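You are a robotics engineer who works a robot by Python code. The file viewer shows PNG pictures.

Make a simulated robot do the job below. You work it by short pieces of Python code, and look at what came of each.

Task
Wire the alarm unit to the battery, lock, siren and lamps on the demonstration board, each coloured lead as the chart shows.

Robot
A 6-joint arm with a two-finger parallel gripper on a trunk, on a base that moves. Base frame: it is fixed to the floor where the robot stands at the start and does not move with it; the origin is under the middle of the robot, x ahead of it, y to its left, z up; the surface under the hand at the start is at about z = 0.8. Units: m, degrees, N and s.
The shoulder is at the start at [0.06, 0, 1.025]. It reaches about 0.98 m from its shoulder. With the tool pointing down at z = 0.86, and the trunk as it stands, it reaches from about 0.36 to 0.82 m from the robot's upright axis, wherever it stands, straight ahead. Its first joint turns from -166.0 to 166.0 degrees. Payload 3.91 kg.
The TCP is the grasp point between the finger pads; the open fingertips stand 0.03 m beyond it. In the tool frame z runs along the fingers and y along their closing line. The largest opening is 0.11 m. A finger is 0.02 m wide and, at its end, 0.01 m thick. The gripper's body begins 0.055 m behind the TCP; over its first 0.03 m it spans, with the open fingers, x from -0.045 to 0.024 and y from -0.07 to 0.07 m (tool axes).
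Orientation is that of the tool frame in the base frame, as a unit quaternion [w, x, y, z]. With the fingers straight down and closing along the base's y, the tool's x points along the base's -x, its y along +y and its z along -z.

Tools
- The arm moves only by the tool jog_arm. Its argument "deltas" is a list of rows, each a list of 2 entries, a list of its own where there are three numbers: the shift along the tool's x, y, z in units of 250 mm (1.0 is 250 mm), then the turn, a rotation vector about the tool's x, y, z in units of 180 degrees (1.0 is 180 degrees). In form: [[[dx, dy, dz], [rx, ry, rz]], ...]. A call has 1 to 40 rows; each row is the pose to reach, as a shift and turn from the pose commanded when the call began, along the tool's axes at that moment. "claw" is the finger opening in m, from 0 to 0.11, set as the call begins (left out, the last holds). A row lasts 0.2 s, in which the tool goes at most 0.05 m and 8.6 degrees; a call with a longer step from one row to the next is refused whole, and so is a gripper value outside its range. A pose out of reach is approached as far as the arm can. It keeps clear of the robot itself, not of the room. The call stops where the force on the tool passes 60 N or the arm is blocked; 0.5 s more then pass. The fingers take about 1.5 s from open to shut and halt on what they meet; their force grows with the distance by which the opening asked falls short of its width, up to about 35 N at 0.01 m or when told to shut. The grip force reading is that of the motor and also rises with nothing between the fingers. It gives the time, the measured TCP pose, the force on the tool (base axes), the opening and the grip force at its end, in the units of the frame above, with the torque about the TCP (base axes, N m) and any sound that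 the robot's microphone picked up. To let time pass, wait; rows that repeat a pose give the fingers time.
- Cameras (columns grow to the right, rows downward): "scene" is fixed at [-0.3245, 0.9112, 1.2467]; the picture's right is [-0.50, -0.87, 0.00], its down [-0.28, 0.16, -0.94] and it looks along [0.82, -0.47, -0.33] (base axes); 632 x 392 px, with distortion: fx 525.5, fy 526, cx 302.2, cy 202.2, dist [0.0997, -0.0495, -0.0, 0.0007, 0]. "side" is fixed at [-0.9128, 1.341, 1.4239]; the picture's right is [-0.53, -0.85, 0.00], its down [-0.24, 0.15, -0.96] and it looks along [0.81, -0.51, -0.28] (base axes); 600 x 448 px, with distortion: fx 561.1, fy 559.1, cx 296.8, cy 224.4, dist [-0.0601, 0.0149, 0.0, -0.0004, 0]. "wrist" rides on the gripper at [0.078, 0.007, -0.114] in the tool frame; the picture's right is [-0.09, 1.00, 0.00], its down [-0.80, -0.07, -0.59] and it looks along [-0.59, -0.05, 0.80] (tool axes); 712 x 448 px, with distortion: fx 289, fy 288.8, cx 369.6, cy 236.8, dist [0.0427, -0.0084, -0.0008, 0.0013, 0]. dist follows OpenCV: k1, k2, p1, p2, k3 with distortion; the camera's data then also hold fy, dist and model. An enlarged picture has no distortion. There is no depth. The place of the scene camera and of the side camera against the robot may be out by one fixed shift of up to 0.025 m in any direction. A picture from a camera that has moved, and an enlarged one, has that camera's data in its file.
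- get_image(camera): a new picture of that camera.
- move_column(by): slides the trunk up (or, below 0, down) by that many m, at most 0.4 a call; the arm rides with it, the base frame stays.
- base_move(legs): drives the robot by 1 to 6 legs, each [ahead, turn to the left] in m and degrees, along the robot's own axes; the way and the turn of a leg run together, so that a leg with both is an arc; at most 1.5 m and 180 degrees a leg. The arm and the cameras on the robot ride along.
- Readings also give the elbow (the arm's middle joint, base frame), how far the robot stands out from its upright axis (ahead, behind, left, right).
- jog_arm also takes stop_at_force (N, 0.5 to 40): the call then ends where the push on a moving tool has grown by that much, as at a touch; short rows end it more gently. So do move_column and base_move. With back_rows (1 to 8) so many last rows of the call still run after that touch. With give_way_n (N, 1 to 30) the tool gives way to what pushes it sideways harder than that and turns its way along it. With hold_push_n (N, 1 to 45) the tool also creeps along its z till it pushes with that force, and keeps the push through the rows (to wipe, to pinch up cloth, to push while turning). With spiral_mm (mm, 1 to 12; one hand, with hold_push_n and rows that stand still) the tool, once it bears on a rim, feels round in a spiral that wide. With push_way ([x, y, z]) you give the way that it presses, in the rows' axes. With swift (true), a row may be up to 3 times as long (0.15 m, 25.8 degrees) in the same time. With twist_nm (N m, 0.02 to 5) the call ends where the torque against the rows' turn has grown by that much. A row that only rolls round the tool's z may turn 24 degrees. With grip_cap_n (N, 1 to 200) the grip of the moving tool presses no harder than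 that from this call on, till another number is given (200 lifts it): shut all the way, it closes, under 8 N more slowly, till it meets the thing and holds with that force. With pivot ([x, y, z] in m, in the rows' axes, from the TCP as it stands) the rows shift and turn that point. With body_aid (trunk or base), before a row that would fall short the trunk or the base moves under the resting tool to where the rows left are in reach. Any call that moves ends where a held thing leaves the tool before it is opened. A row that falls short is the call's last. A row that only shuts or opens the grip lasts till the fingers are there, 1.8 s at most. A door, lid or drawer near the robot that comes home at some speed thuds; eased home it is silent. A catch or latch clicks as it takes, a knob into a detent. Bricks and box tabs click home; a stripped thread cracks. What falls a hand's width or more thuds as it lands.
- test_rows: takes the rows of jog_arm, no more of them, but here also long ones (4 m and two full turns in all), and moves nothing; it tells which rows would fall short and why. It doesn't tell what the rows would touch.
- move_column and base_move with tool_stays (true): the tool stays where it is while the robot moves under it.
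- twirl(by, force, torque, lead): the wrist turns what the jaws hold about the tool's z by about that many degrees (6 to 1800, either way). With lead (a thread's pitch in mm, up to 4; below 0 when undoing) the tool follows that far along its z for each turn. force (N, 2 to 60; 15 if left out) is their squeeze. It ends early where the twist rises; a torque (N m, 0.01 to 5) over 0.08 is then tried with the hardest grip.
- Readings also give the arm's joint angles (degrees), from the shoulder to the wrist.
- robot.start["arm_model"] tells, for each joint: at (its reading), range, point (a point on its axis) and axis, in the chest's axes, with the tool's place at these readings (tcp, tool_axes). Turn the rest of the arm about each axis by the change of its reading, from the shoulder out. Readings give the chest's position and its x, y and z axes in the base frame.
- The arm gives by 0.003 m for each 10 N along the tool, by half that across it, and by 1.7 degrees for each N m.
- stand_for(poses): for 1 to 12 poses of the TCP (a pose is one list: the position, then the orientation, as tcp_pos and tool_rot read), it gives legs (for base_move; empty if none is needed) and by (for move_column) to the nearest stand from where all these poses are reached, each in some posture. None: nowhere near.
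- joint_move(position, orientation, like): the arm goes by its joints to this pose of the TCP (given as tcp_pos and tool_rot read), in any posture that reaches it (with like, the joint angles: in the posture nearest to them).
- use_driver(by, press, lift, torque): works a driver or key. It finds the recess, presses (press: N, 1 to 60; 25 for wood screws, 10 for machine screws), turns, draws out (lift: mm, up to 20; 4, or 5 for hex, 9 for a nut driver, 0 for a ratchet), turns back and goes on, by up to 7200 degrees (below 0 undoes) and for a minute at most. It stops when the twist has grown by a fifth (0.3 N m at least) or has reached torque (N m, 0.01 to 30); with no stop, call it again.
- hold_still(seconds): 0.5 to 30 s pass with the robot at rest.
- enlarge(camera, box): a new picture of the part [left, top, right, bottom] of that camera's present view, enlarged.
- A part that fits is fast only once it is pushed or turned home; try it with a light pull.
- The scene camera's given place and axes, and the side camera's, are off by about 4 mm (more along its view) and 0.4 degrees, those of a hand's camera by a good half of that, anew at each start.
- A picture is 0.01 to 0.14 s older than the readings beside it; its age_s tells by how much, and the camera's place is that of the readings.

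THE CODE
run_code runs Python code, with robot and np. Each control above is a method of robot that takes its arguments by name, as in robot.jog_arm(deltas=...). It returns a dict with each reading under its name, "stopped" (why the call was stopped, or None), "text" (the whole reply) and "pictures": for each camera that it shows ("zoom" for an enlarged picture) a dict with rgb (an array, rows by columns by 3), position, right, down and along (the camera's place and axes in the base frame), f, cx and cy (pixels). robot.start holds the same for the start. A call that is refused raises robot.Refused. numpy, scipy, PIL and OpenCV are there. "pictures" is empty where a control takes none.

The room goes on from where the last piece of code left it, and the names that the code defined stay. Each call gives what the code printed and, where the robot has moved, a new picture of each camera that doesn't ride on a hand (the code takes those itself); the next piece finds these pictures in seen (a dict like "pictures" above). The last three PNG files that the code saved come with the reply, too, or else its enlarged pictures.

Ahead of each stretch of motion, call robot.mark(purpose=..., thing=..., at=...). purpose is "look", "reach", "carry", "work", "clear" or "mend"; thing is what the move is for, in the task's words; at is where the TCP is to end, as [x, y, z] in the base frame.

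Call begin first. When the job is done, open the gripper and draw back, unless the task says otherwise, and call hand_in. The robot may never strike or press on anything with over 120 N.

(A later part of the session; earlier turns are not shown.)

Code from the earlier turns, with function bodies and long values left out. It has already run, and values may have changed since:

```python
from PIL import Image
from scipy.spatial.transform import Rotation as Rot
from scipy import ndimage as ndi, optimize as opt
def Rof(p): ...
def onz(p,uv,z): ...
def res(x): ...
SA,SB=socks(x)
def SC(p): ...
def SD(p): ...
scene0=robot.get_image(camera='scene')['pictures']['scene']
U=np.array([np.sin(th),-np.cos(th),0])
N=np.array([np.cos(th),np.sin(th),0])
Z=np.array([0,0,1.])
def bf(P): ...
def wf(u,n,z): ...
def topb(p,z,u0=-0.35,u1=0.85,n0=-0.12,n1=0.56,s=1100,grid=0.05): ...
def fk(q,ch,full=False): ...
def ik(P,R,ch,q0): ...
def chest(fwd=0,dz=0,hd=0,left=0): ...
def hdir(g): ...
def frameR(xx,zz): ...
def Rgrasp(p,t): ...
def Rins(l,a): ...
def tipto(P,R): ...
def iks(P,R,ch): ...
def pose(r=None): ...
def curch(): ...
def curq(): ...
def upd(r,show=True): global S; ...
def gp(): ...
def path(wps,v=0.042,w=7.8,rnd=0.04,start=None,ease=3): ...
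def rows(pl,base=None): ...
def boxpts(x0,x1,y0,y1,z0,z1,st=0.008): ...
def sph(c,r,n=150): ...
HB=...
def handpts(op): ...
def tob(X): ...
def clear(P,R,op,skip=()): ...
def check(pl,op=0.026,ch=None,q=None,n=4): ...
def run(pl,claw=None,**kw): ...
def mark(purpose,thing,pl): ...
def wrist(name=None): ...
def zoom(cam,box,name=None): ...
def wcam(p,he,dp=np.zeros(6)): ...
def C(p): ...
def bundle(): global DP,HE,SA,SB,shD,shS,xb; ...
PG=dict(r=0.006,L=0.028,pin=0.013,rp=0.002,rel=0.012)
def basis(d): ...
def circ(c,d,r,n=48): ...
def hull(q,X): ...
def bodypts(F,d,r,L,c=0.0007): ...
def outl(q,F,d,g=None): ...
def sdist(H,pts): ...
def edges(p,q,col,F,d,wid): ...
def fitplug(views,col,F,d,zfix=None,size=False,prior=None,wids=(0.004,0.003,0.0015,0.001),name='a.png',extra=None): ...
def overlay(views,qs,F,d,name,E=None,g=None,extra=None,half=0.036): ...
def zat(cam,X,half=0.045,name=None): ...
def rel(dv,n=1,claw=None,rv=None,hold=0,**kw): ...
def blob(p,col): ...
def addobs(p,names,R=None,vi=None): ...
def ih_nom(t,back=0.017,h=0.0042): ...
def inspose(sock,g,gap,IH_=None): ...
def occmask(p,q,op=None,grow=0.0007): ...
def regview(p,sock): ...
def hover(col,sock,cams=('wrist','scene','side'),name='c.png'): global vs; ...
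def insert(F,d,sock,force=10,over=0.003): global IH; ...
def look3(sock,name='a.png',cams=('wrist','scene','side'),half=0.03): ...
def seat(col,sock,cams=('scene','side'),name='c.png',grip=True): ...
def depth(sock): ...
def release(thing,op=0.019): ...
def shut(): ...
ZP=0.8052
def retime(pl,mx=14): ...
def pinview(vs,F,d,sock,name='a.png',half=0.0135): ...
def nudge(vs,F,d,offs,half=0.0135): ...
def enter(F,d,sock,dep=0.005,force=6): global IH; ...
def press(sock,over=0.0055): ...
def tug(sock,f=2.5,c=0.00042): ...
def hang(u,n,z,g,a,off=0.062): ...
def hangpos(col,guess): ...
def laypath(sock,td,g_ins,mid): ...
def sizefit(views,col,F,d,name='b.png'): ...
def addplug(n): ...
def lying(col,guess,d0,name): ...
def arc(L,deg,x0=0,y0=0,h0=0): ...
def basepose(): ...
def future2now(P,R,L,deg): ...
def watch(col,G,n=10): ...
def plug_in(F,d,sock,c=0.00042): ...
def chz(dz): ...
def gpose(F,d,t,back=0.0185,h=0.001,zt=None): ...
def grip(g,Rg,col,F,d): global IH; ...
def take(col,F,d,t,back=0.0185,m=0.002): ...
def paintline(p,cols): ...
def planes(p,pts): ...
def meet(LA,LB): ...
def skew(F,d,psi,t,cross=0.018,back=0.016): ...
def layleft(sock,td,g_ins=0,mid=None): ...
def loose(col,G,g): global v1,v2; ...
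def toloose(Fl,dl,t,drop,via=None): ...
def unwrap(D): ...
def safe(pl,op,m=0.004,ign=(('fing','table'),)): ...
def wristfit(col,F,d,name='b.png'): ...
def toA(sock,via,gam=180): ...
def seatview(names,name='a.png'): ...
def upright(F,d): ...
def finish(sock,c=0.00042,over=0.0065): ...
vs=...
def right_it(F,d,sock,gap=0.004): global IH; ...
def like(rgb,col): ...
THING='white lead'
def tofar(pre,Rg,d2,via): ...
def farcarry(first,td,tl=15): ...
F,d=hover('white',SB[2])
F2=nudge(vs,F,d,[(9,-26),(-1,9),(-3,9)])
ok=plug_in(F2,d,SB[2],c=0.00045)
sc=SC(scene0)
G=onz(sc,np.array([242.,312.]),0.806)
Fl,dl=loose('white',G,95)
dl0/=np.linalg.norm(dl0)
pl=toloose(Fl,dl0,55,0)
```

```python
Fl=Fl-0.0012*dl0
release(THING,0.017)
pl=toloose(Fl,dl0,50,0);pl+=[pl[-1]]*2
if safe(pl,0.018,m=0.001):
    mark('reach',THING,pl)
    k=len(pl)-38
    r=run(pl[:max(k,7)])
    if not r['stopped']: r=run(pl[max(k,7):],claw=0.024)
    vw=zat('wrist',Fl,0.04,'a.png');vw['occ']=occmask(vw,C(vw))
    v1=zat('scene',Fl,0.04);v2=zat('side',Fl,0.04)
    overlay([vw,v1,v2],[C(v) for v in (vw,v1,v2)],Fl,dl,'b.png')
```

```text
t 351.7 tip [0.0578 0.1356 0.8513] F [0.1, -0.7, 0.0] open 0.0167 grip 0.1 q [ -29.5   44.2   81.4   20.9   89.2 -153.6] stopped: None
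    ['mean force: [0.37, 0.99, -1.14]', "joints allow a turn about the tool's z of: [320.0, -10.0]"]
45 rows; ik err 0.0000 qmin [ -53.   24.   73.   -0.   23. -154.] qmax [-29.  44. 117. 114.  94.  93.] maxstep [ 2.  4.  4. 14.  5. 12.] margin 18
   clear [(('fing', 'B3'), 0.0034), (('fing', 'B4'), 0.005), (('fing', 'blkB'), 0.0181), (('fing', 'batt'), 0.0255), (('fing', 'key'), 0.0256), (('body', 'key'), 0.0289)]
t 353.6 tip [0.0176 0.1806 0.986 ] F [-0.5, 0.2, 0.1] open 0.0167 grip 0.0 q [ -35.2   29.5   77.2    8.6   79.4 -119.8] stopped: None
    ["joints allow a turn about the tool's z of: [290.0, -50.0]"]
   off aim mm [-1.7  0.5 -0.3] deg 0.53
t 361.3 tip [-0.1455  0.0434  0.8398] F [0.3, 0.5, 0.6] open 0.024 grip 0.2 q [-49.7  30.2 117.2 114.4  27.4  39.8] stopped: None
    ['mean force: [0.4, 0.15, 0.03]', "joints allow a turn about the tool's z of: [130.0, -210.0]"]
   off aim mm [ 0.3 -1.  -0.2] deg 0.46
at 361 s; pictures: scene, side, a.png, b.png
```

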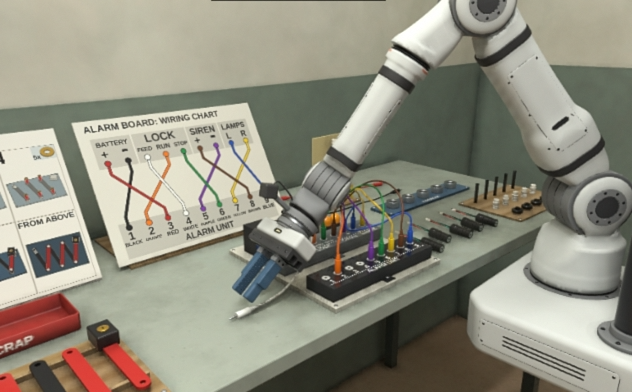

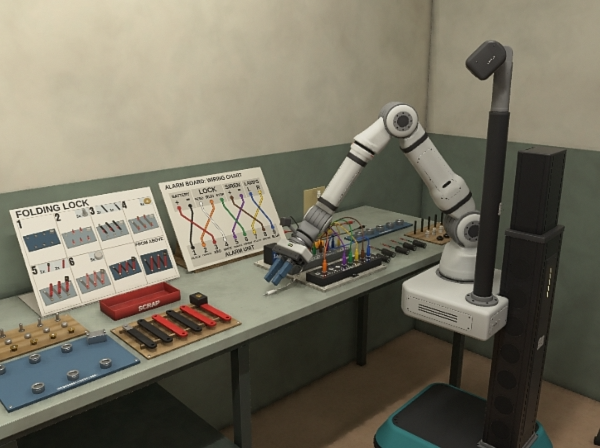

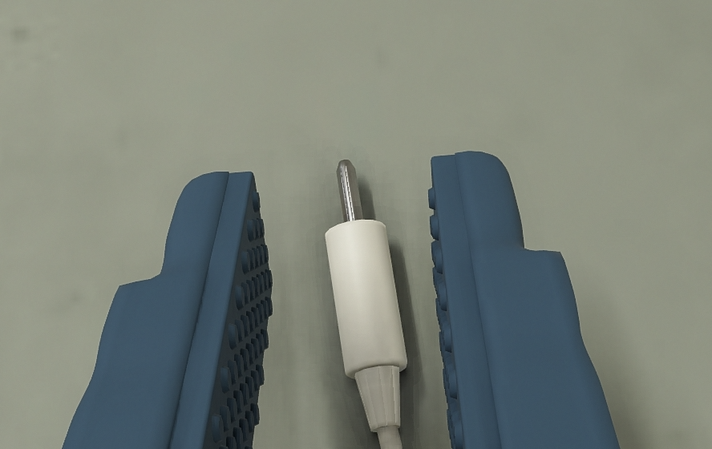

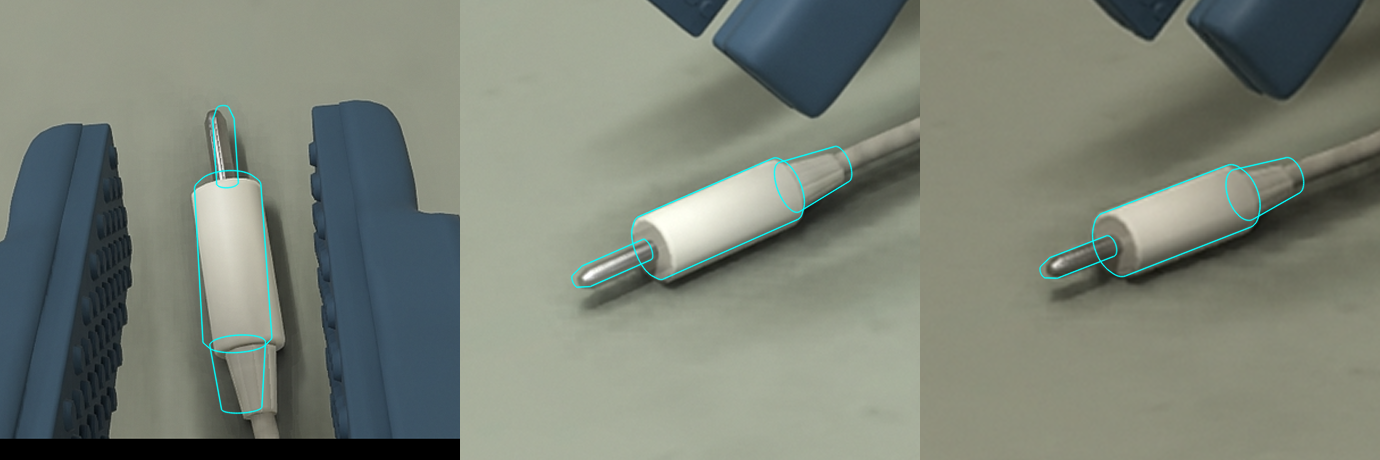

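```python
_like_old=like
def like(rgb,col):
    if col=='white2':
        a=ndi.gaussian_filter(rgb.astype(float),(1.2,1.2,0));x=(a[...,0]-a[...,1])/(a.sum(2)+10);bg=np.median(x[(x>-0.03)&(x<0.03)]);hi=np.percentile(x,98.5)
        return np.clip((x-bg)/(hi-bg),0,1)*(a.mean(2)>70)
    return _like_old(rgb,col)
Fl2,dl2=fitplug([vw,v1,v2],'white2',Fl,Rot.from_euler('z',3,degrees=True).apply(dl),name='b.png',wids=(0.003,0.002,0.001),prior=lambda f,dd:[(f[2]-0.8054)/0.0004,dd[2]/0.1])
```

```text
white2 front [-0.1604  0.0435  0.8056] dir [-0.999 -0.031 -0.008] r,L 0.0052 0.0264 n [68, 43, 0] rms 0.68
at 361 s; pictures: b.png
```

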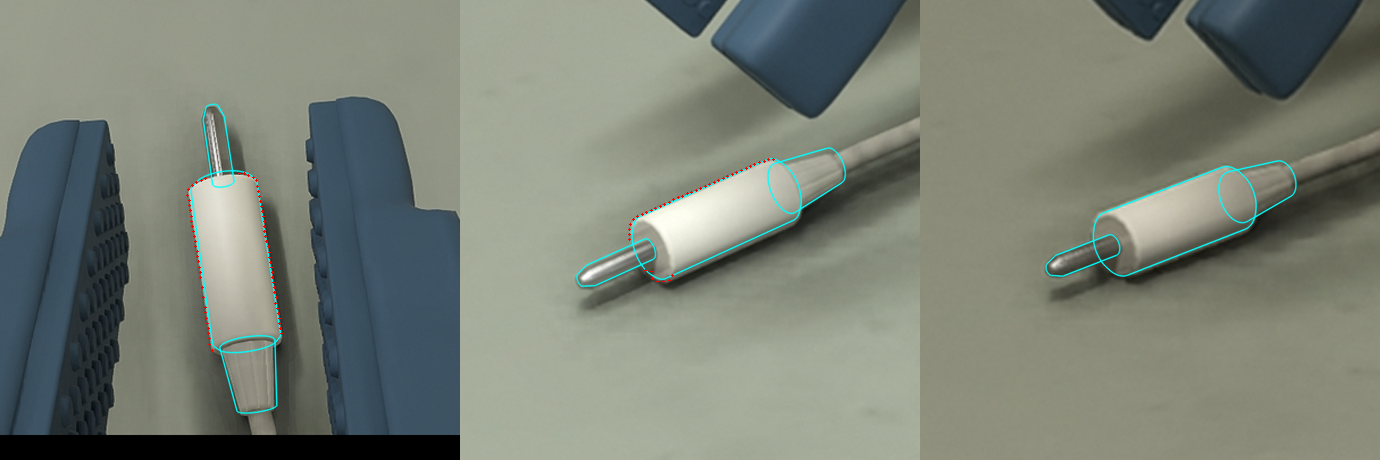

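```python
Fl,dl=Fl2,dl2
IH=ih_nom(50,0.0185,0.0045)
gh,Rh=inspose(SA[3],180,0.008);gh2,_=inspose(SA[3],180,-0.02)
via=[(wf(-0.03,0.09,0.95),Rgrasp(hdir(98),22)),(wf(0.05,0.115,1.02),Rins(hdir(135),0)),(wf(0.087,0.045,1.015),Rins(hdir(172),25))]
pl=toA(SA[3],via);ok=safe(pl+[(gh2-0.027*Rh[:,2]+0.007*Z,Rh)],0.0096);print(ok)
if ok: print(take('white2',Fl,dl,50));print(IH)
```

```text
32 rows; ik err 0.0000 qmin [-74.  -2.  94. -71.  25.  40.] qmax [-41.  30. 139. 114.  71. 136.] maxstep [ 5.  3.  6. 13.  7. 10.] margin 8
   clear [(('fing', 'blkA'), 0.0056), (('fing', 'A5'), 0.0089), (('fing', 'A2'), 0.0322), (('fing', 'A6'), 0.0322), (('fing', 'board'), 0.0326), (('fing', 'table'), 0.0393)]
True
5 rows; ik err 0.0000 qmin [-50.  30. 115. 108.  27.  38.] qmax [-48.  35. 117. 114.  31.  41.] maxstep [1. 2. 1. 4. 2. 2.] margin 30
   clear [(('fing', 'table'), 0.0009), (('body', 'blkA'), 0.017), (('body', 'blkB'), 0.025), (('flange', 'A2'), 0.0253), (('flange', 'blkA'), 0.0278), (('body', 'board'), 0.0291)]
t 362.4 tip [-0.1465  0.0449  0.8107] F [-0.6, -0.2, 0.4] open 0.024 grip 0.0 q [-48.3  34.5 115.4 110.1  31.2  38.6] stopped: None
    ["joints allow a turn about the tool's z of: [130.0, -210.0]"]
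   off aim mm [0.9 0.6 0.2] deg 0.27
   correct mm [-0.8 -0.5 -0.6]
t 363.3 tip [-0.145   0.0431  0.8105] F [-0.5, -0.7, 0.1] open 0.0096 grip 35.1 q [-48.3  34.4 115.6 110.5  31.3  38.3] stopped: None
    ['mean force: [0.54, -0.44, 0.26]', "joints allow a turn about the tool's z of: [130.0, -210.0]"]
   corner z 0.8009 in hand (array([0.0058, 0.    , 0.0413]), array([0.6431, 0.    , 0.7657]))
True
(array([0.0058, 0.    , 0.0413]), array([0.6431, 0.    , 0.7657]))
at 363 s; pictures: scene, side, c.png
```

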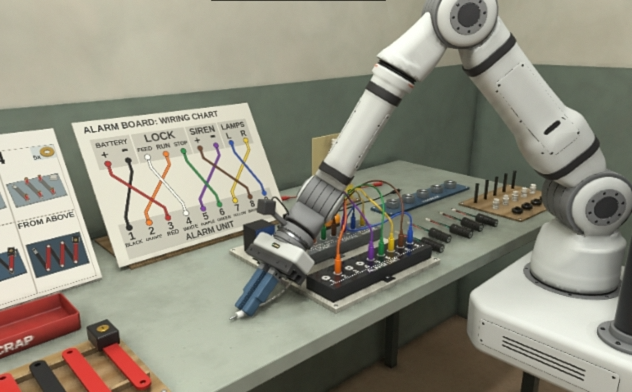

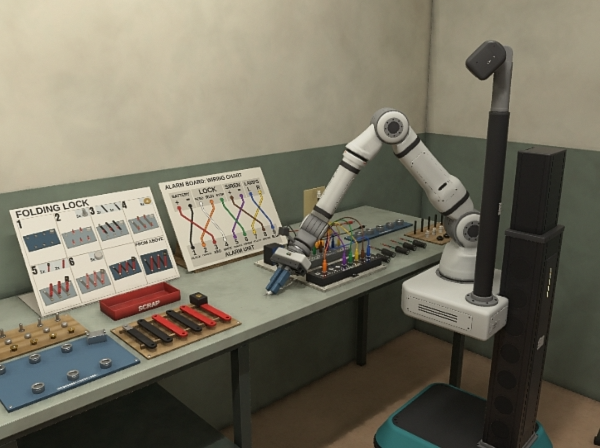

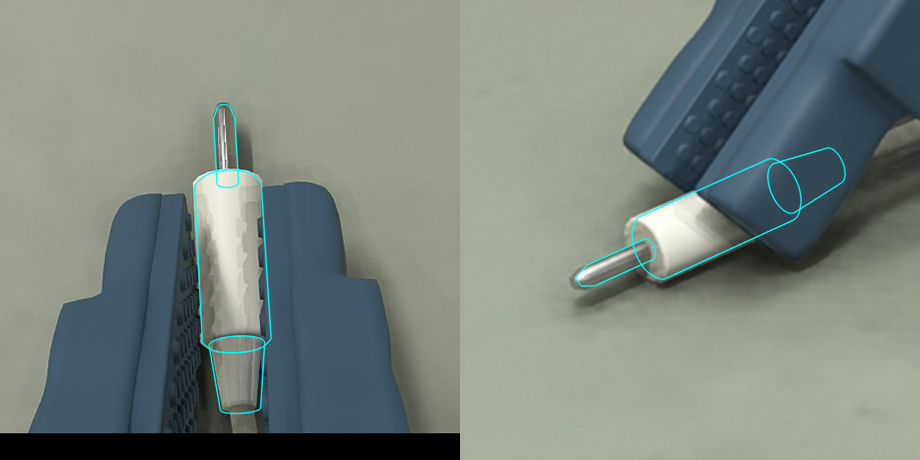

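```python
IH=(IH[0]+0.0005*IH[1],IH[1])
pl=toA(SA[3],via)
if safe(pl,0.0096):
    mark('carry',THING,pl);r=run(pl)
    F,d=hover('white',SA[3]);pinview(vs,F,d,SA[3])
```

```text
32 rows; ik err 0.0000 qmin [-74.  -2.  94. -67.  29.  38.] qmax [-41.  34. 139. 110.  70. 130.] maxstep [ 5.  4.  6. 12.  7. 11.] margin 8
   clear [(('fing', 'A5'), 0.0089), (('fing', 'table'), 0.0098), (('body', 'blkA'), 0.0221), (('fing', 'blkA'), 0.0274), (('body', 'blkB'), 0.0293), (('flange', 'A2'), 0.0298)]
t 369.8 tip [ 0.0866 -0.0032  0.8712] F [0.3, 0.5, -0.3] open 0.0096 grip 34.9 q [-70.5   9.4 138.5 -67.2  42.1 130.4] stopped: None
    ['mean force: [-0.05, 0.4, -0.45]', "joints allow a turn about the tool's z of: [40.0, -300.0]"]
   off aim mm [ 0.1  0.7 -0.9] deg 0.13
wrist ring shift mm [-0.7 -0.3] area 0.98; scene ring shift mm [-0.1  0.2] area 0.99; side ring shift mm [-0. -0.] area 0.98; 
white front [ 0.0885 -0.0002  0.8548] dir [-0.001 -0.002 -1.   ] r,L 0.0052 0.0264 n [1, 1, 5] rms 0.56
tip - socket (u,n,z) mm [ 1.13 -1.54  5.84] tilt 0.1 in hand [ 0.0082 -0.0019  0.0415] [0.6441 0.0003 0.765 ]
px per mm 17.0
at 370 s; pictures: scene, side, c.png, a.png
```

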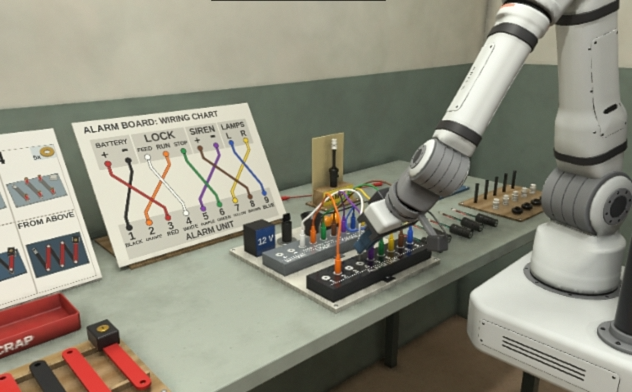

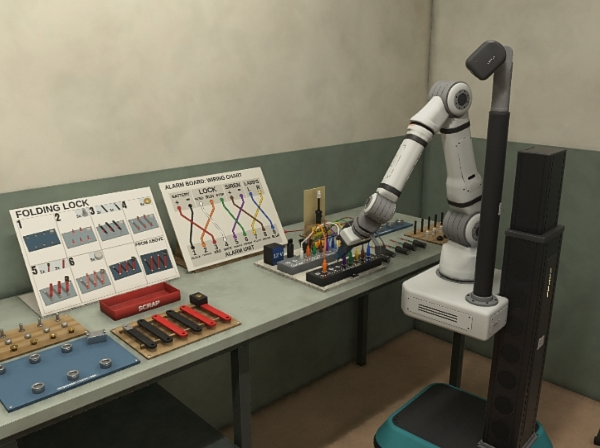

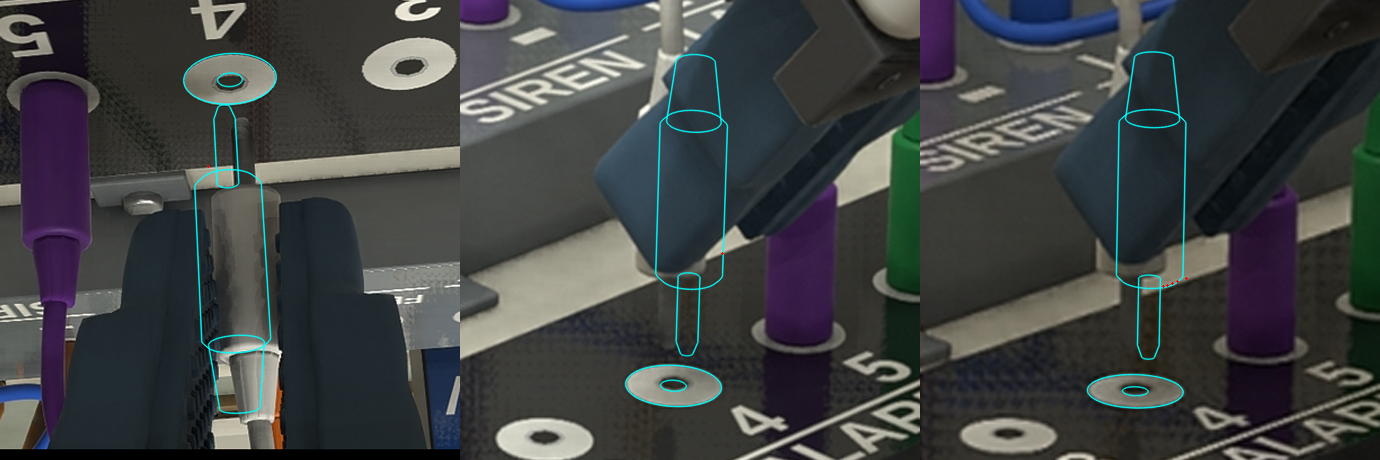

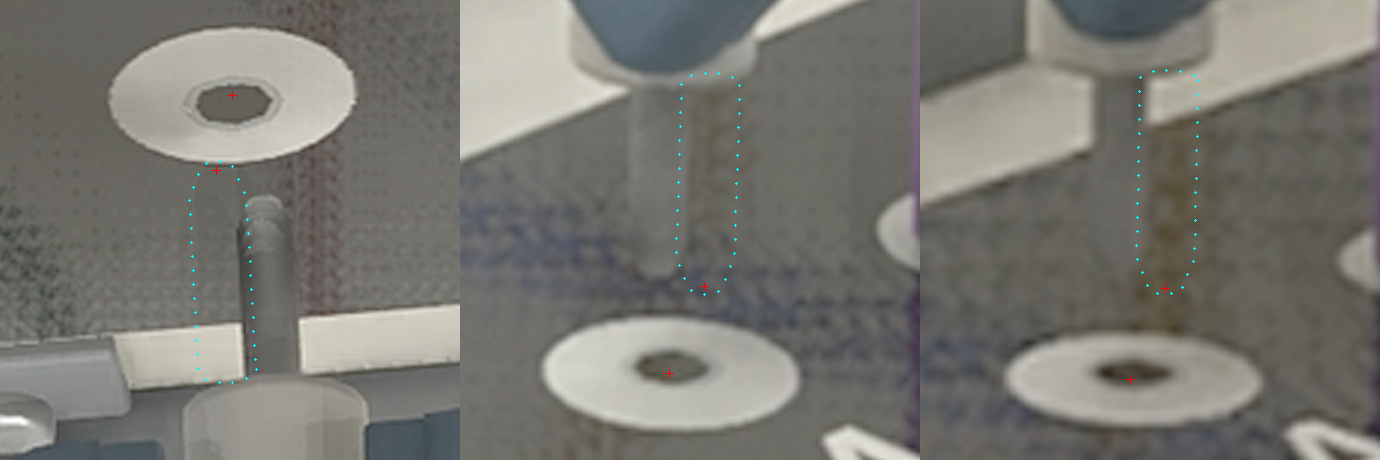

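```python
F2=nudge(vs,F,d,[(47,33),(-50,-15),(-51,None)]);e=F2+d*PG['pin']-SA[3];print(np.round([e@U*1e3,e@N*1e3,e[2]*1e3],2))
pinview(vs,F2,d,SA[3]);overlay(vs,[v['q'] for v in vs],F2,d,'c.png')
P,R=pose();print(R.T@(F2-P))
```

```text
[-1.38  0.2   7.09]
px per mm 17.0
[0.0061 0.0006 0.0417]
at 370 s; pictures: a.png, c.png
```

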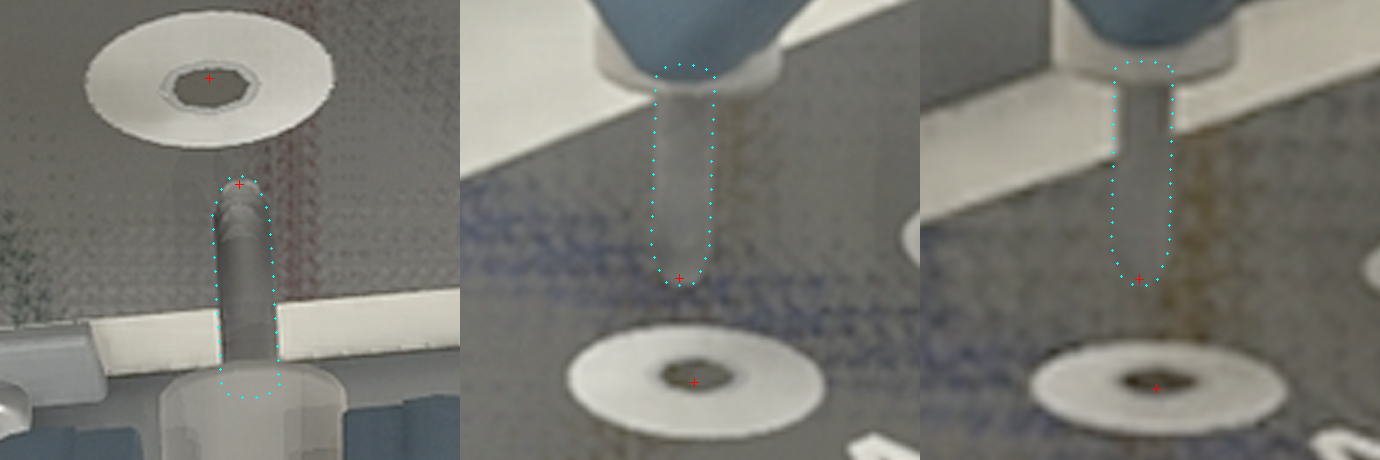

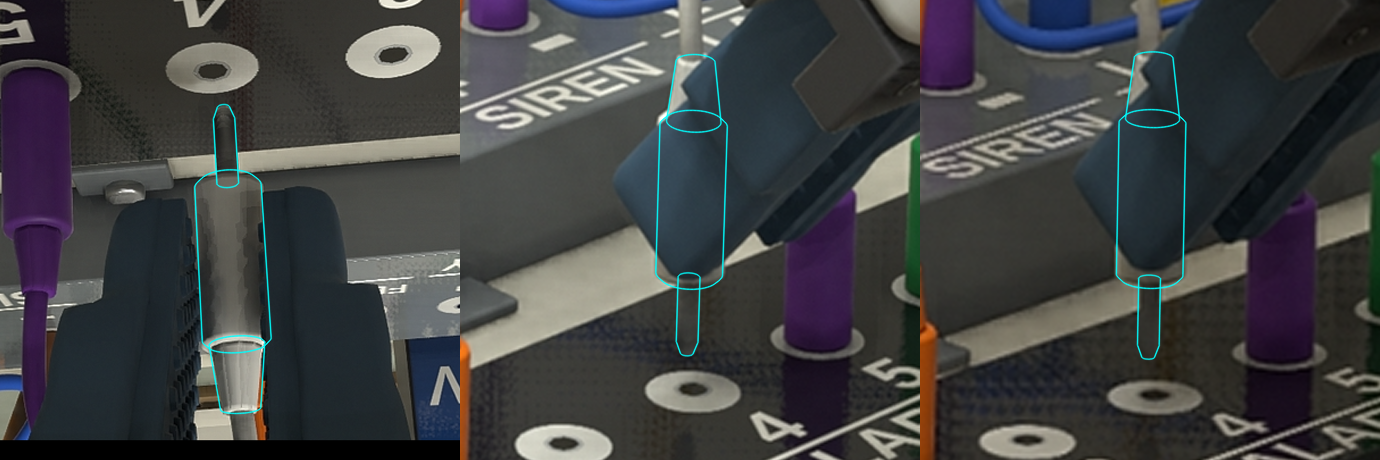

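```python
ok=plug_in(F2,d,SA[3],c=0.0004);print(ok);look3(SA[3]);seatview(['A4','A5','A6'],'b.png')
```

```text
tip - socket [-1.38  0.2   7.09]
t 371.0 tip [ 0.0889 -0.0038  0.8604] F [1.8, 0.0, 2.7] open 0.0096 grip 35.2 q [-70.5  10.8 139.2 -69.5  41.3 133.5] stopped: None
    ["joints allow a turn about the tool's z of: [30.0, -300.0]"]
   front - socket mm [ 0.99 -0.33  9.29]
t 372.4 tip [ 0.0871 -0.0037  0.8508] F [-1.5, 0.1, 12.6] open 0.0096 grip 34.9 q [-70.8  12.6 139.7 -72.5  41.  137.4] stopped: None
    ['mean force: [-0.65, 0.98, 13.19]', "joints allow a turn about the tool's z of: [30.0, -310.0]", 'heard: snap']
   front - socket mm [-0.92 -0.1  -0.26]
t 373.3 tip [ 0.0885 -0.0039  0.8503] F [-1.2, 1.5, -3.0] open 0.0096 grip 35.0 q [-70.3  12.1 139.6 -71.4  40.4 135.8] stopped: None
    ['mean force: [-2.1, 2.27, -2.1]', "joints allow a turn about the tool's z of: [30.0, -300.0]"]
   front - socket mm [ 0.46 -0.58 -0.84]
snap True moved under pull mm -0.58
True
at 373 s; pictures: scene, side, a.png, b.png
```

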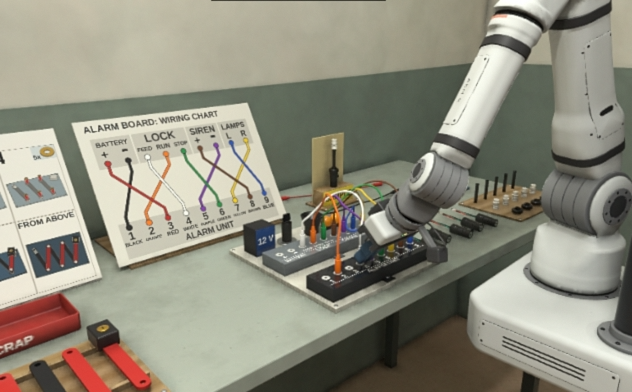

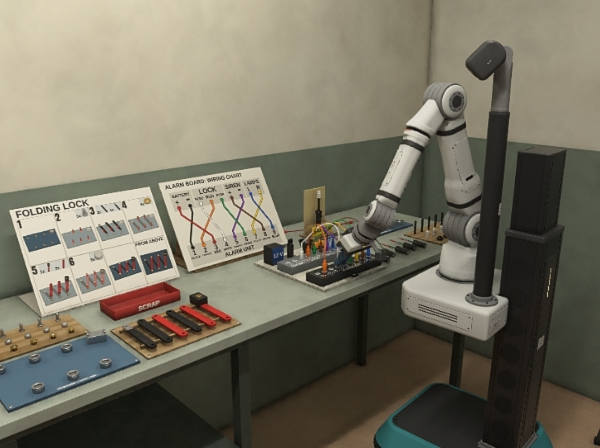

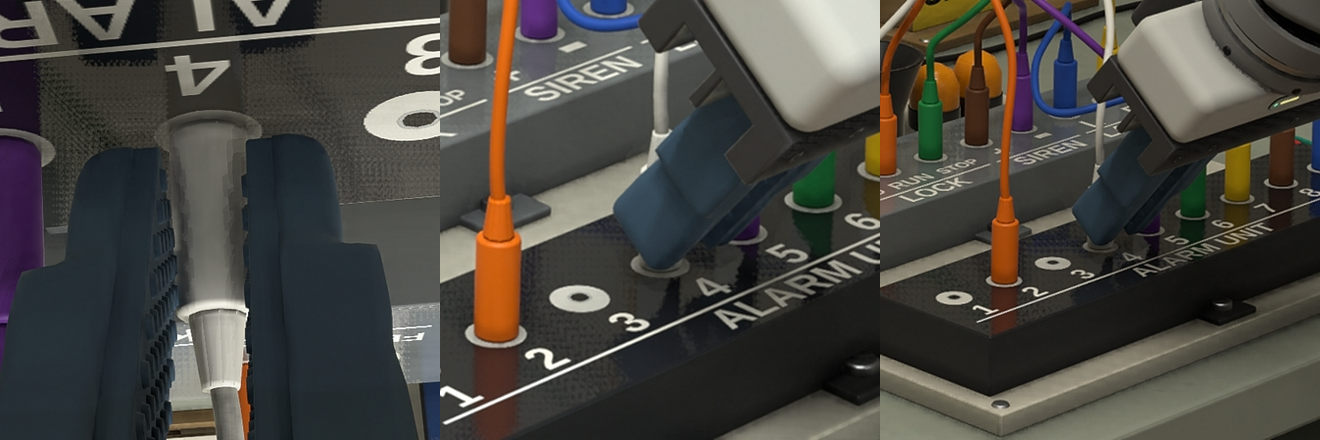

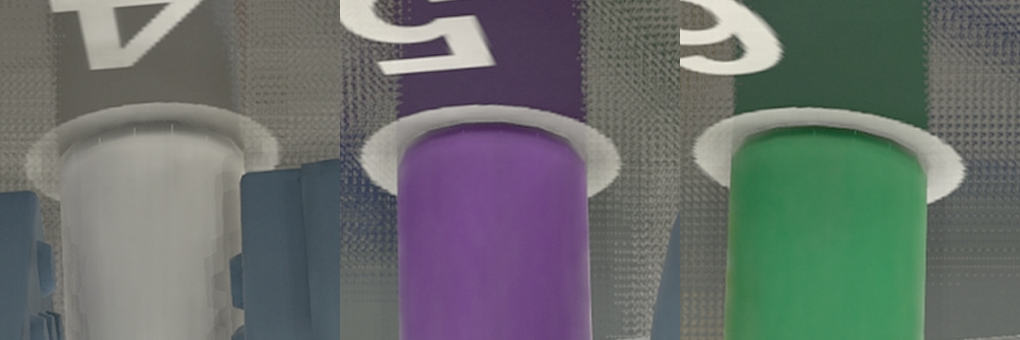

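```python
addplug('A4')
a=zat('scene',wf(0.42,0.34,0.81),0.10,'a.png');b=zat('side',wf(0.42,0.34,0.81),0.10,'b.png')
```

```text
at 373 s; pictures: a.png, b.png
```

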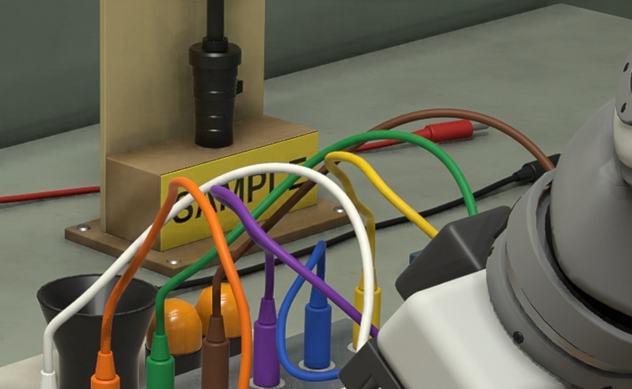

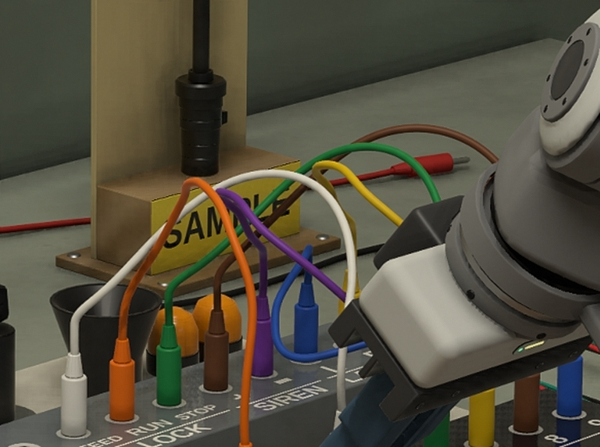

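```python
Fk=wf(0.568,0.302,ZP);dk=U.copy()
for psi in (0,10,15,20,25):
    for t in (50,55):
        F2,d2=skew(Fk,dk,psi,t);g,Rg=gpose(F2,d2,t,back=0.017)
        P=g-0.027*Rg[:,2]
        cl=sorted(clear(P,Rg,0.026))
        print(psi,t,[(a,b,round(c,4)) for c,a,b in cl if (a,b)!=('fing','table')][:4])
print(HB.keys())
```

```text
0 50 [('flange', 'sampleP', np.float64(-0.0213)), ('body', 'sampleP', np.float64(0.0023)), ('body', 'sample', np.float64(0.0036)), ('flange', 'sample', np.float64(0.0115))]
0 55 [('flange', 'sampleP', np.float64(-0.0213)), ('body', 'sample', np.float64(-0.0059)), ('body', 'sampleP', np.float64(-0.0038)), ('flange', 'sample', np.float64(0.0035))]
10 50 [('body', 'sampleP', np.float64(-0.0017)), ('body', 'sample', np.float64(0.0078)), ('flange', 'sampleP', np.float64(0.0086)), ('body', 'rings', np.float64(0.0159))]
10 55 [('body', 'sampleP', np.float64(-0.0022)), ('body', 'sample', np.float64(0.0055)), ('body', 'rings', np.float64(0.0091)), ('flange', 'sample', np.float64(0.0105))]
15 50 [('body', 'sampleP', np.float64(0.0065)), ('body', 'sample', np.float64(0.013)), ('body', 'rings', np.float64(0.0153)), ('fing', 'jig', np.float64(0.0158))]
15 55 [('body', 'sample', np.float64(0.0031)), ('body', 'sampleP', np.float64(0.0065)), ('body', 'rings', np.float64(0.0091)), ('body', 'jig', np.float64(0.0116))]
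20 50 [('body', 'rings', np.float64(0.009)), ('body', 'sample', np.float64(0.0113)), ('fing', 'jig', np.float64(0.0149)), ('body', 'sampleP', np.float64(0.0151))]
20 55 [('body', 'sample', np.float64(0.0025)), ('body', 'rings', np.float64(0.0046)), ('body', 'jig', np.float64(0.0116)), ('fing', 'jig', np.float64(0.0132))]
25 50 [('body', 'rings', np.float64(0.003)), ('body', 'sample', np.float64(0.0099)), ('fing', 'jig', np.float64(0.0143)), ('fing', 'rings', np.float64(0.019))]
25 55 [('body', 'rings', np.float64(-0.0009)), ('body', 'sample', np.float64(0.0029)), ('body', 'jig', np.float64(0.0116)), ('fing', 'jig', np.float64(0.0124))]
dict_keys(['body', 'flange', 'cam'])
at 373 s; pictures: none, as the robot has not moved
```

```python
for t in (45,48,50):
    for psi in (14,17,20):
        F2,d2=skew(Fk,dk,psi,t);g,Rg=gpose(F2,d2,t,back=0.017)
        cl=sorted(clear(g-0.027*Rg[:,2],Rg,0.026))
        print(psi,t,[(a,b,round(float(c),4)) for c,a,b in cl if (a,b)!=('fing','table')][:3])
    ih=ih_nom(t,0.0185,0.0045)
    for s in (SB[1],SB[0]):
        g,R=inspose(s,0,-0.013,ih);cl=sorted(clear(g-0.027*R[:,2],R,0.017));print('   ins',[(a,b,round(float(c),4)) for c,a,b in cl][:4])
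F2,d2=skew(Fk,dk,17,48);g,Rg=gpose(F2,d2,48,back=0.017)
pre=g+0.035*Z
pl=tofar(pre,Rg,d2,(g+0.13*Z-0.04*N,Rgrasp(d2,36)));print(safe(pl,0.018,m=0.001))
```

```text
14 45 [('body', 'sampleP', 0.005), ('flange', 'sampleP', 0.0171), ('body', 'sample', 0.0175)]
17 45 [('body', 'sampleP', 0.0101), ('body', 'rings', 0.0162), ('fing', 'jig', 0.0171)]
20 45 [('body', 'rings', 0.0132), ('body', 'sampleP', 0.015), ('fing', 'jig', 0.0167)]
   ins [('fing', 'blkB', 0.0043), ('fing', 'B3', 0.0053), ('body', 'key', 0.0091), ('fing', 'batt', 0.0169)]
   ins [('fing', 'blkB', 0.0043), ('fing', 'batt', 0.0169), ('body', 'batt', 0.0171), ('body', 'key', 0.0202)]
14 48 [('body', 'sampleP', 0.0051), ('body', 'sample', 0.0156), ('fing', 'jig', 0.0166)]
17 48 [('body', 'sampleP', 0.01), ('body', 'rings', 0.0138), ('body', 'sample', 0.0159)]
20 48 [('body', 'rings', 0.0102), ('body', 'sample', 0.0148), ('body', 'sampleP', 0.015)]
   ins [('fing', 'blkB', 0.0051), ('fing', 'B3', 0.0053), ('body', 'key', 0.0135), ('fing', 'batt', 0.0202)]
   ins [('fing', 'blkB', 0.0051), ('fing', 'batt', 0.0203), ('body', 'batt', 0.0215), ('body', 'key', 0.0225)]
14 50 [('body', 'sampleP', 0.0047), ('body', 'sample', 0.0133), ('body', 'rings', 0.0159)]
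17 50 [('body', 'sampleP', 0.01), ('body', 'sample', 0.0125), ('body', 'rings', 0.0127)]
20 50 [('body', 'rings', 0.009), ('body', 'sample', 0.0113), ('fing', 'jig', 0.0149)]
   ins [('fing', 'B3', 0.0053), ('fing', 'blkB', 0.0056), ('body', 'key', 0.0164), ('fing', 'batt', 0.0222)]
   ins [('fing', 'blkB', 0.0056), ('fing', 'batt', 0.0223), ('body', 'key', 0.0244), ('body', 'batt', 0.0244)]
34 rows; ik err 0.0000 qmin [-74. -11.  97. -71.  40. -80.] qmax [  5.  32. 140.   1.  78. 136.] maxstep [ 6.  6.  5. 11.  5. 14.] margin 7
   clear [(('fing', 'A4'), 0.0025), (('fing', 'A5'), 0.0035), (('body', 'sampleP'), 0.01), (('fing', 'blkA'), 0.0164), (('flange', 'sampleP'), 0.0245), (('fing', 'A6'), 0.032)]
True
at 373 s; pictures: scene, side
```

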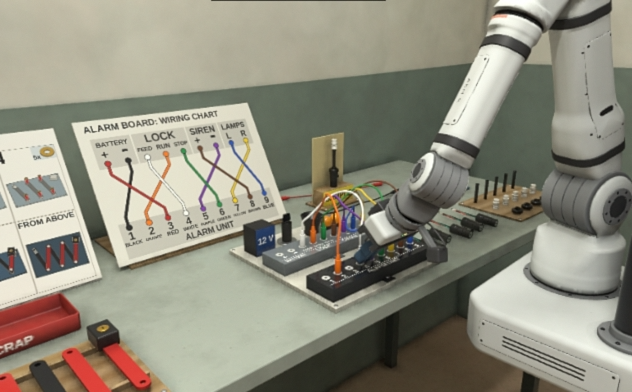

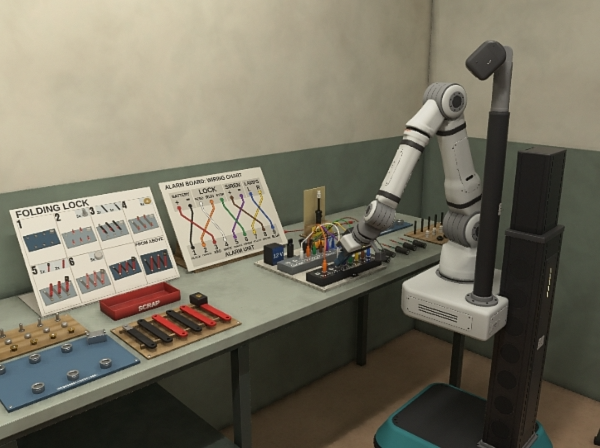

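```python
release(THING,0.017);THING='black lead'
F2,d2=skew(Fk,dk,17,50);g,Rg=gpose(F2,d2,50,back=0.017)
pre=g+0.035*Z-0.004*N
pl=tofar(pre,Rg,d2,(g+0.13*Z-0.04*N,Rgrasp(d2,38)))
if safe(pl,0.018,m=0.001):
    mark('reach',THING,pl)
    r=run(pl[:5])
    if not r['stopped']: r=run(pl[5:],claw=0.026)
    vw=zat('wrist',Fk,0.04,'a.png');vw['occ']=occmask(vw,C(vw))
    v1=zat('scene',Fk,0.04);v2=zat('side',Fk,0.04)
    overlay([vw,v1,v2],[C(v) for v in (vw,v1,v2)],Fk,dk,'b.png')
    w=robot.get_image(camera='wrist')['pictures']['wrist'];Image.fromarray(w['rgb']).save('c.png')
```

```text
t 374.1 tip [ 0.0883 -0.0038  0.8524] F [0.3, -0.1, 0.7] open 0.0166 grip 0.0 q [-70.4  12.2 139.6 -71.4  40.9 135.7] stopped: None
    ['mean force: [-0.76, 0.75, -0.64]', "joints allow a turn about the tool's z of: [30.0, -300.0]"]
35 rows; ik err 0.0000 qmin [-74. -11.  97. -74.  41. -78.] qmax [  4.  32. 140.   1.  78. 136.] maxstep [ 6.  6.  3. 12.  5. 14.] margin 7
   clear [(('fing', 'A4'), 0.0027), (('fing', 'A5'), 0.0037), (('body', 'sampleP'), 0.0138), (('fing', 'blkA'), 0.0184), (('flange', 'sampleP'), 0.0288), (('fing', 'A6'), 0.0328)]
t 375.6 tip [ 0.0893 -0.0377  0.9461] F [0.8, 0.2, 0.3] open 0.0166 grip 0.2 q [-71.4  -2.5 133.1 -42.5  48.8 103.6] stopped: None
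    ["joints allow a turn about the tool's z of: [60.0, -270.0]"]
   off aim mm [ 0.5 -1.  -0.2] deg 0.28
t 381.6 tip [0.5547 0.3015 0.8445] F [0.0, 0.1, -0.5] open 0.0256 grip 0.1 q [  1.4  32.3 112.1 -73.3  50.7 -46.8] stopped: None
    ['mean force: [0.54, -0.07, -0.25]', "joints allow a turn about the tool's z of: [220.0, -120.0]"]
   off aim mm [ 2.   0.7 -0.5] deg 0.46
at 382 s; pictures: scene, side, a.png, b.png, c.png
```

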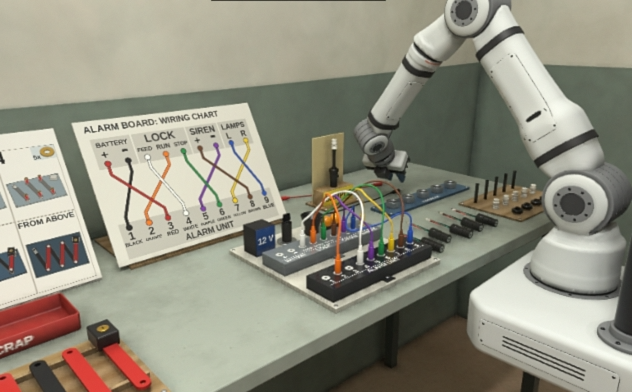

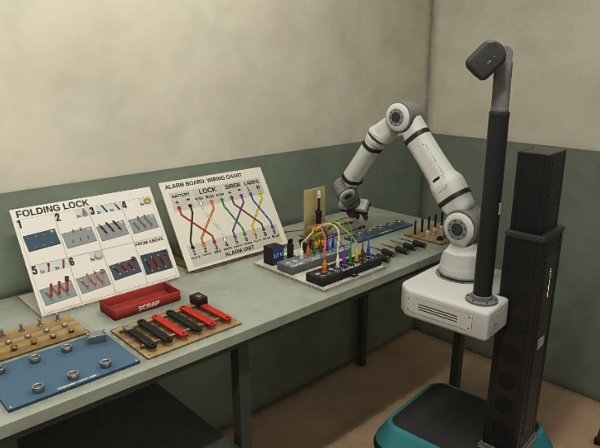

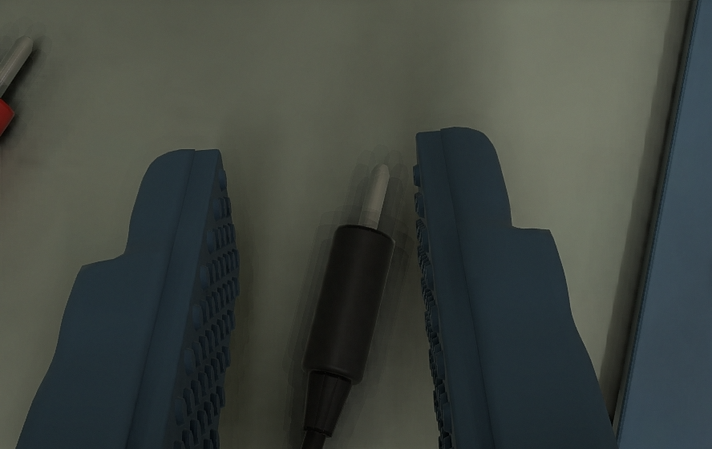

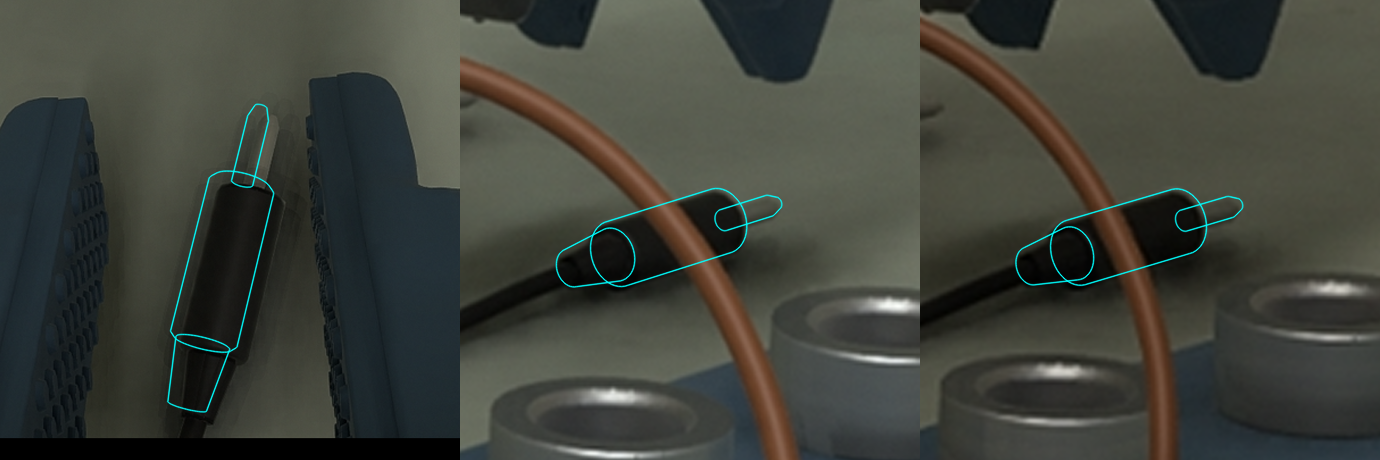

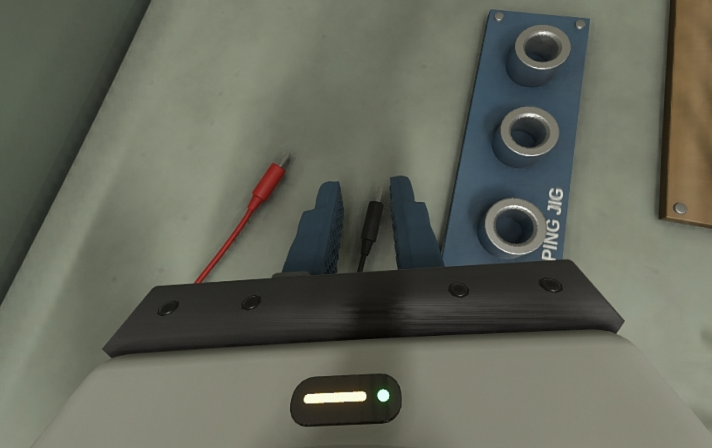

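```python
_like2=like
def like(rgb,col):
    if col=='black2':
        g=ndi.gaussian_filter(rgb.astype(float).max(2),0.7);return np.clip((BK-g)/16+0.5,0,1)
    return _like2(rgb,col)
BK=46
Fk2,dk2=fitplug([vw,v1,v2],'black2',Fk-0.0015*U-0.001*N,dk,name='b.png',wids=(0.003,0.002,0.001),prior=lambda f,dd:[(f[2]-0.8052)/0.0003,dd[2]/0.03])
Fr=wf(0.578,0.379,ZP)
vr=[zat('wrist',Fr,0.04),zat('scene',Fr,0.04),zat('side',Fr,0.04)]
Fr,dr=fitplug(vr,'red',Fr,U,name='a.png',prior=lambda f,dd:[(f[2]-0.8052)/0.0003,dd[2]/0.03])
```

```text
black2 front [0.566  0.3004 0.8052] dir [ 0.999 -0.05   0.013] r,L 0.0052 0.0264 n [6, 34, 31] rms 0.68
red front [0.5776 0.3756 0.8054] dir [ 0.96  -0.282  0.003] r,L 0.0052 0.0264 n [68, 67, 55] rms 0.64
at 382 s; pictures: b.png, a.png
```

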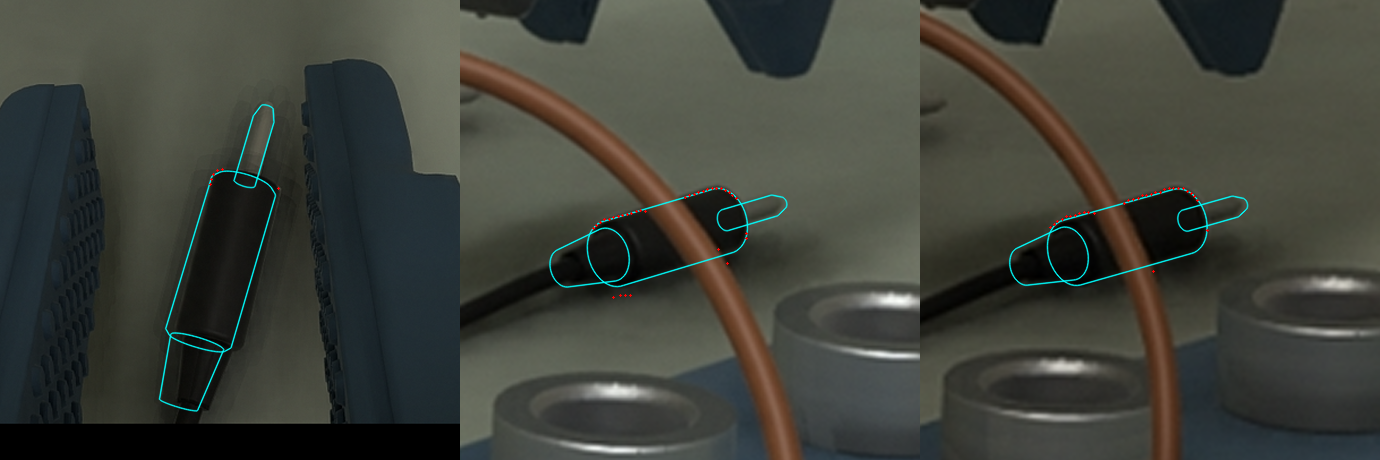

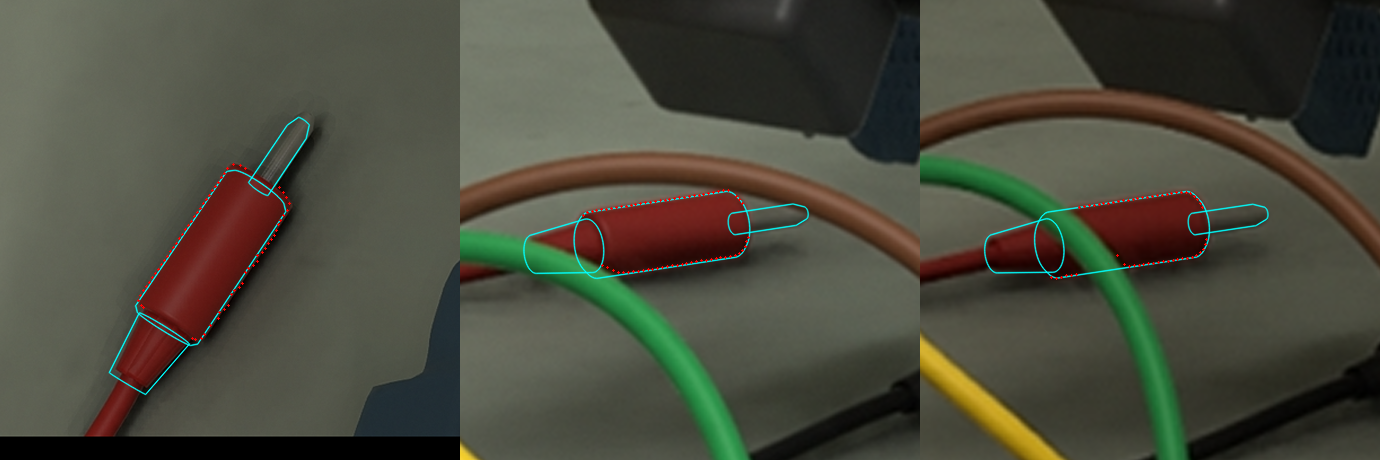

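```python
Fk,dk=Fk2.copy(),U.copy()
overlay([vw],[C(vw)],Fk,dk,'a.png')
F2,d2=skew(Fk,dk,17,50)
print(take('black2',F2,d2,50,back=0.0178));print(IH)
```

```text
5 rows; ik err 0.0000 qmin [  1.  32. 112. -77.  50. -47.] qmax [  1.  36. 113. -73.  51. -42.] maxstep [0. 1. 0. 1. 0. 2.] margin 34
   clear [(('fing', 'table'), 0.0009), (('body', 'sample'), 0.0105), (('body', 'sampleP'), 0.0109), (('body', 'rings'), 0.0111), (('fing', 'jig'), 0.0145), (('body', 'jig'), 0.0197)]
t 382.9 tip [0.5521 0.2996 0.8103] F [0.2, -0.6, -0.6] open 0.0256 grip 0.1 q [  1.2  35.7 113.  -77.1  49.4 -41.3] stopped: None
    ["joints allow a turn about the tool's z of: [210.0, -130.0]"]
   off aim mm [-2.2 -0.5 -0.1] deg 0.31
   correct mm [ 2.1  0.4 -0.2]
t 383.8 tip [0.5519 0.3021 0.8101] F [-0.3, 0.7, 0.7] open 0.0093 grip 34.9 q [  1.1  36.  112.6 -76.8  49.5 -41.6] stopped: None
    ['mean force: [0.18, 0.16, 0.55]', "joints allow a turn about the tool's z of: [210.0, -130.0]"]
   corner z 0.8005 in hand (array([0.0047, 0.    , 0.04  ]), array([0.6456, 0.    , 0.7637]))
True
(array([0.0047, 0.    , 0.04  ]), array([0.6456, 0.    , 0.7637]))
at 384 s; pictures: scene, side, a.png, c.png
```

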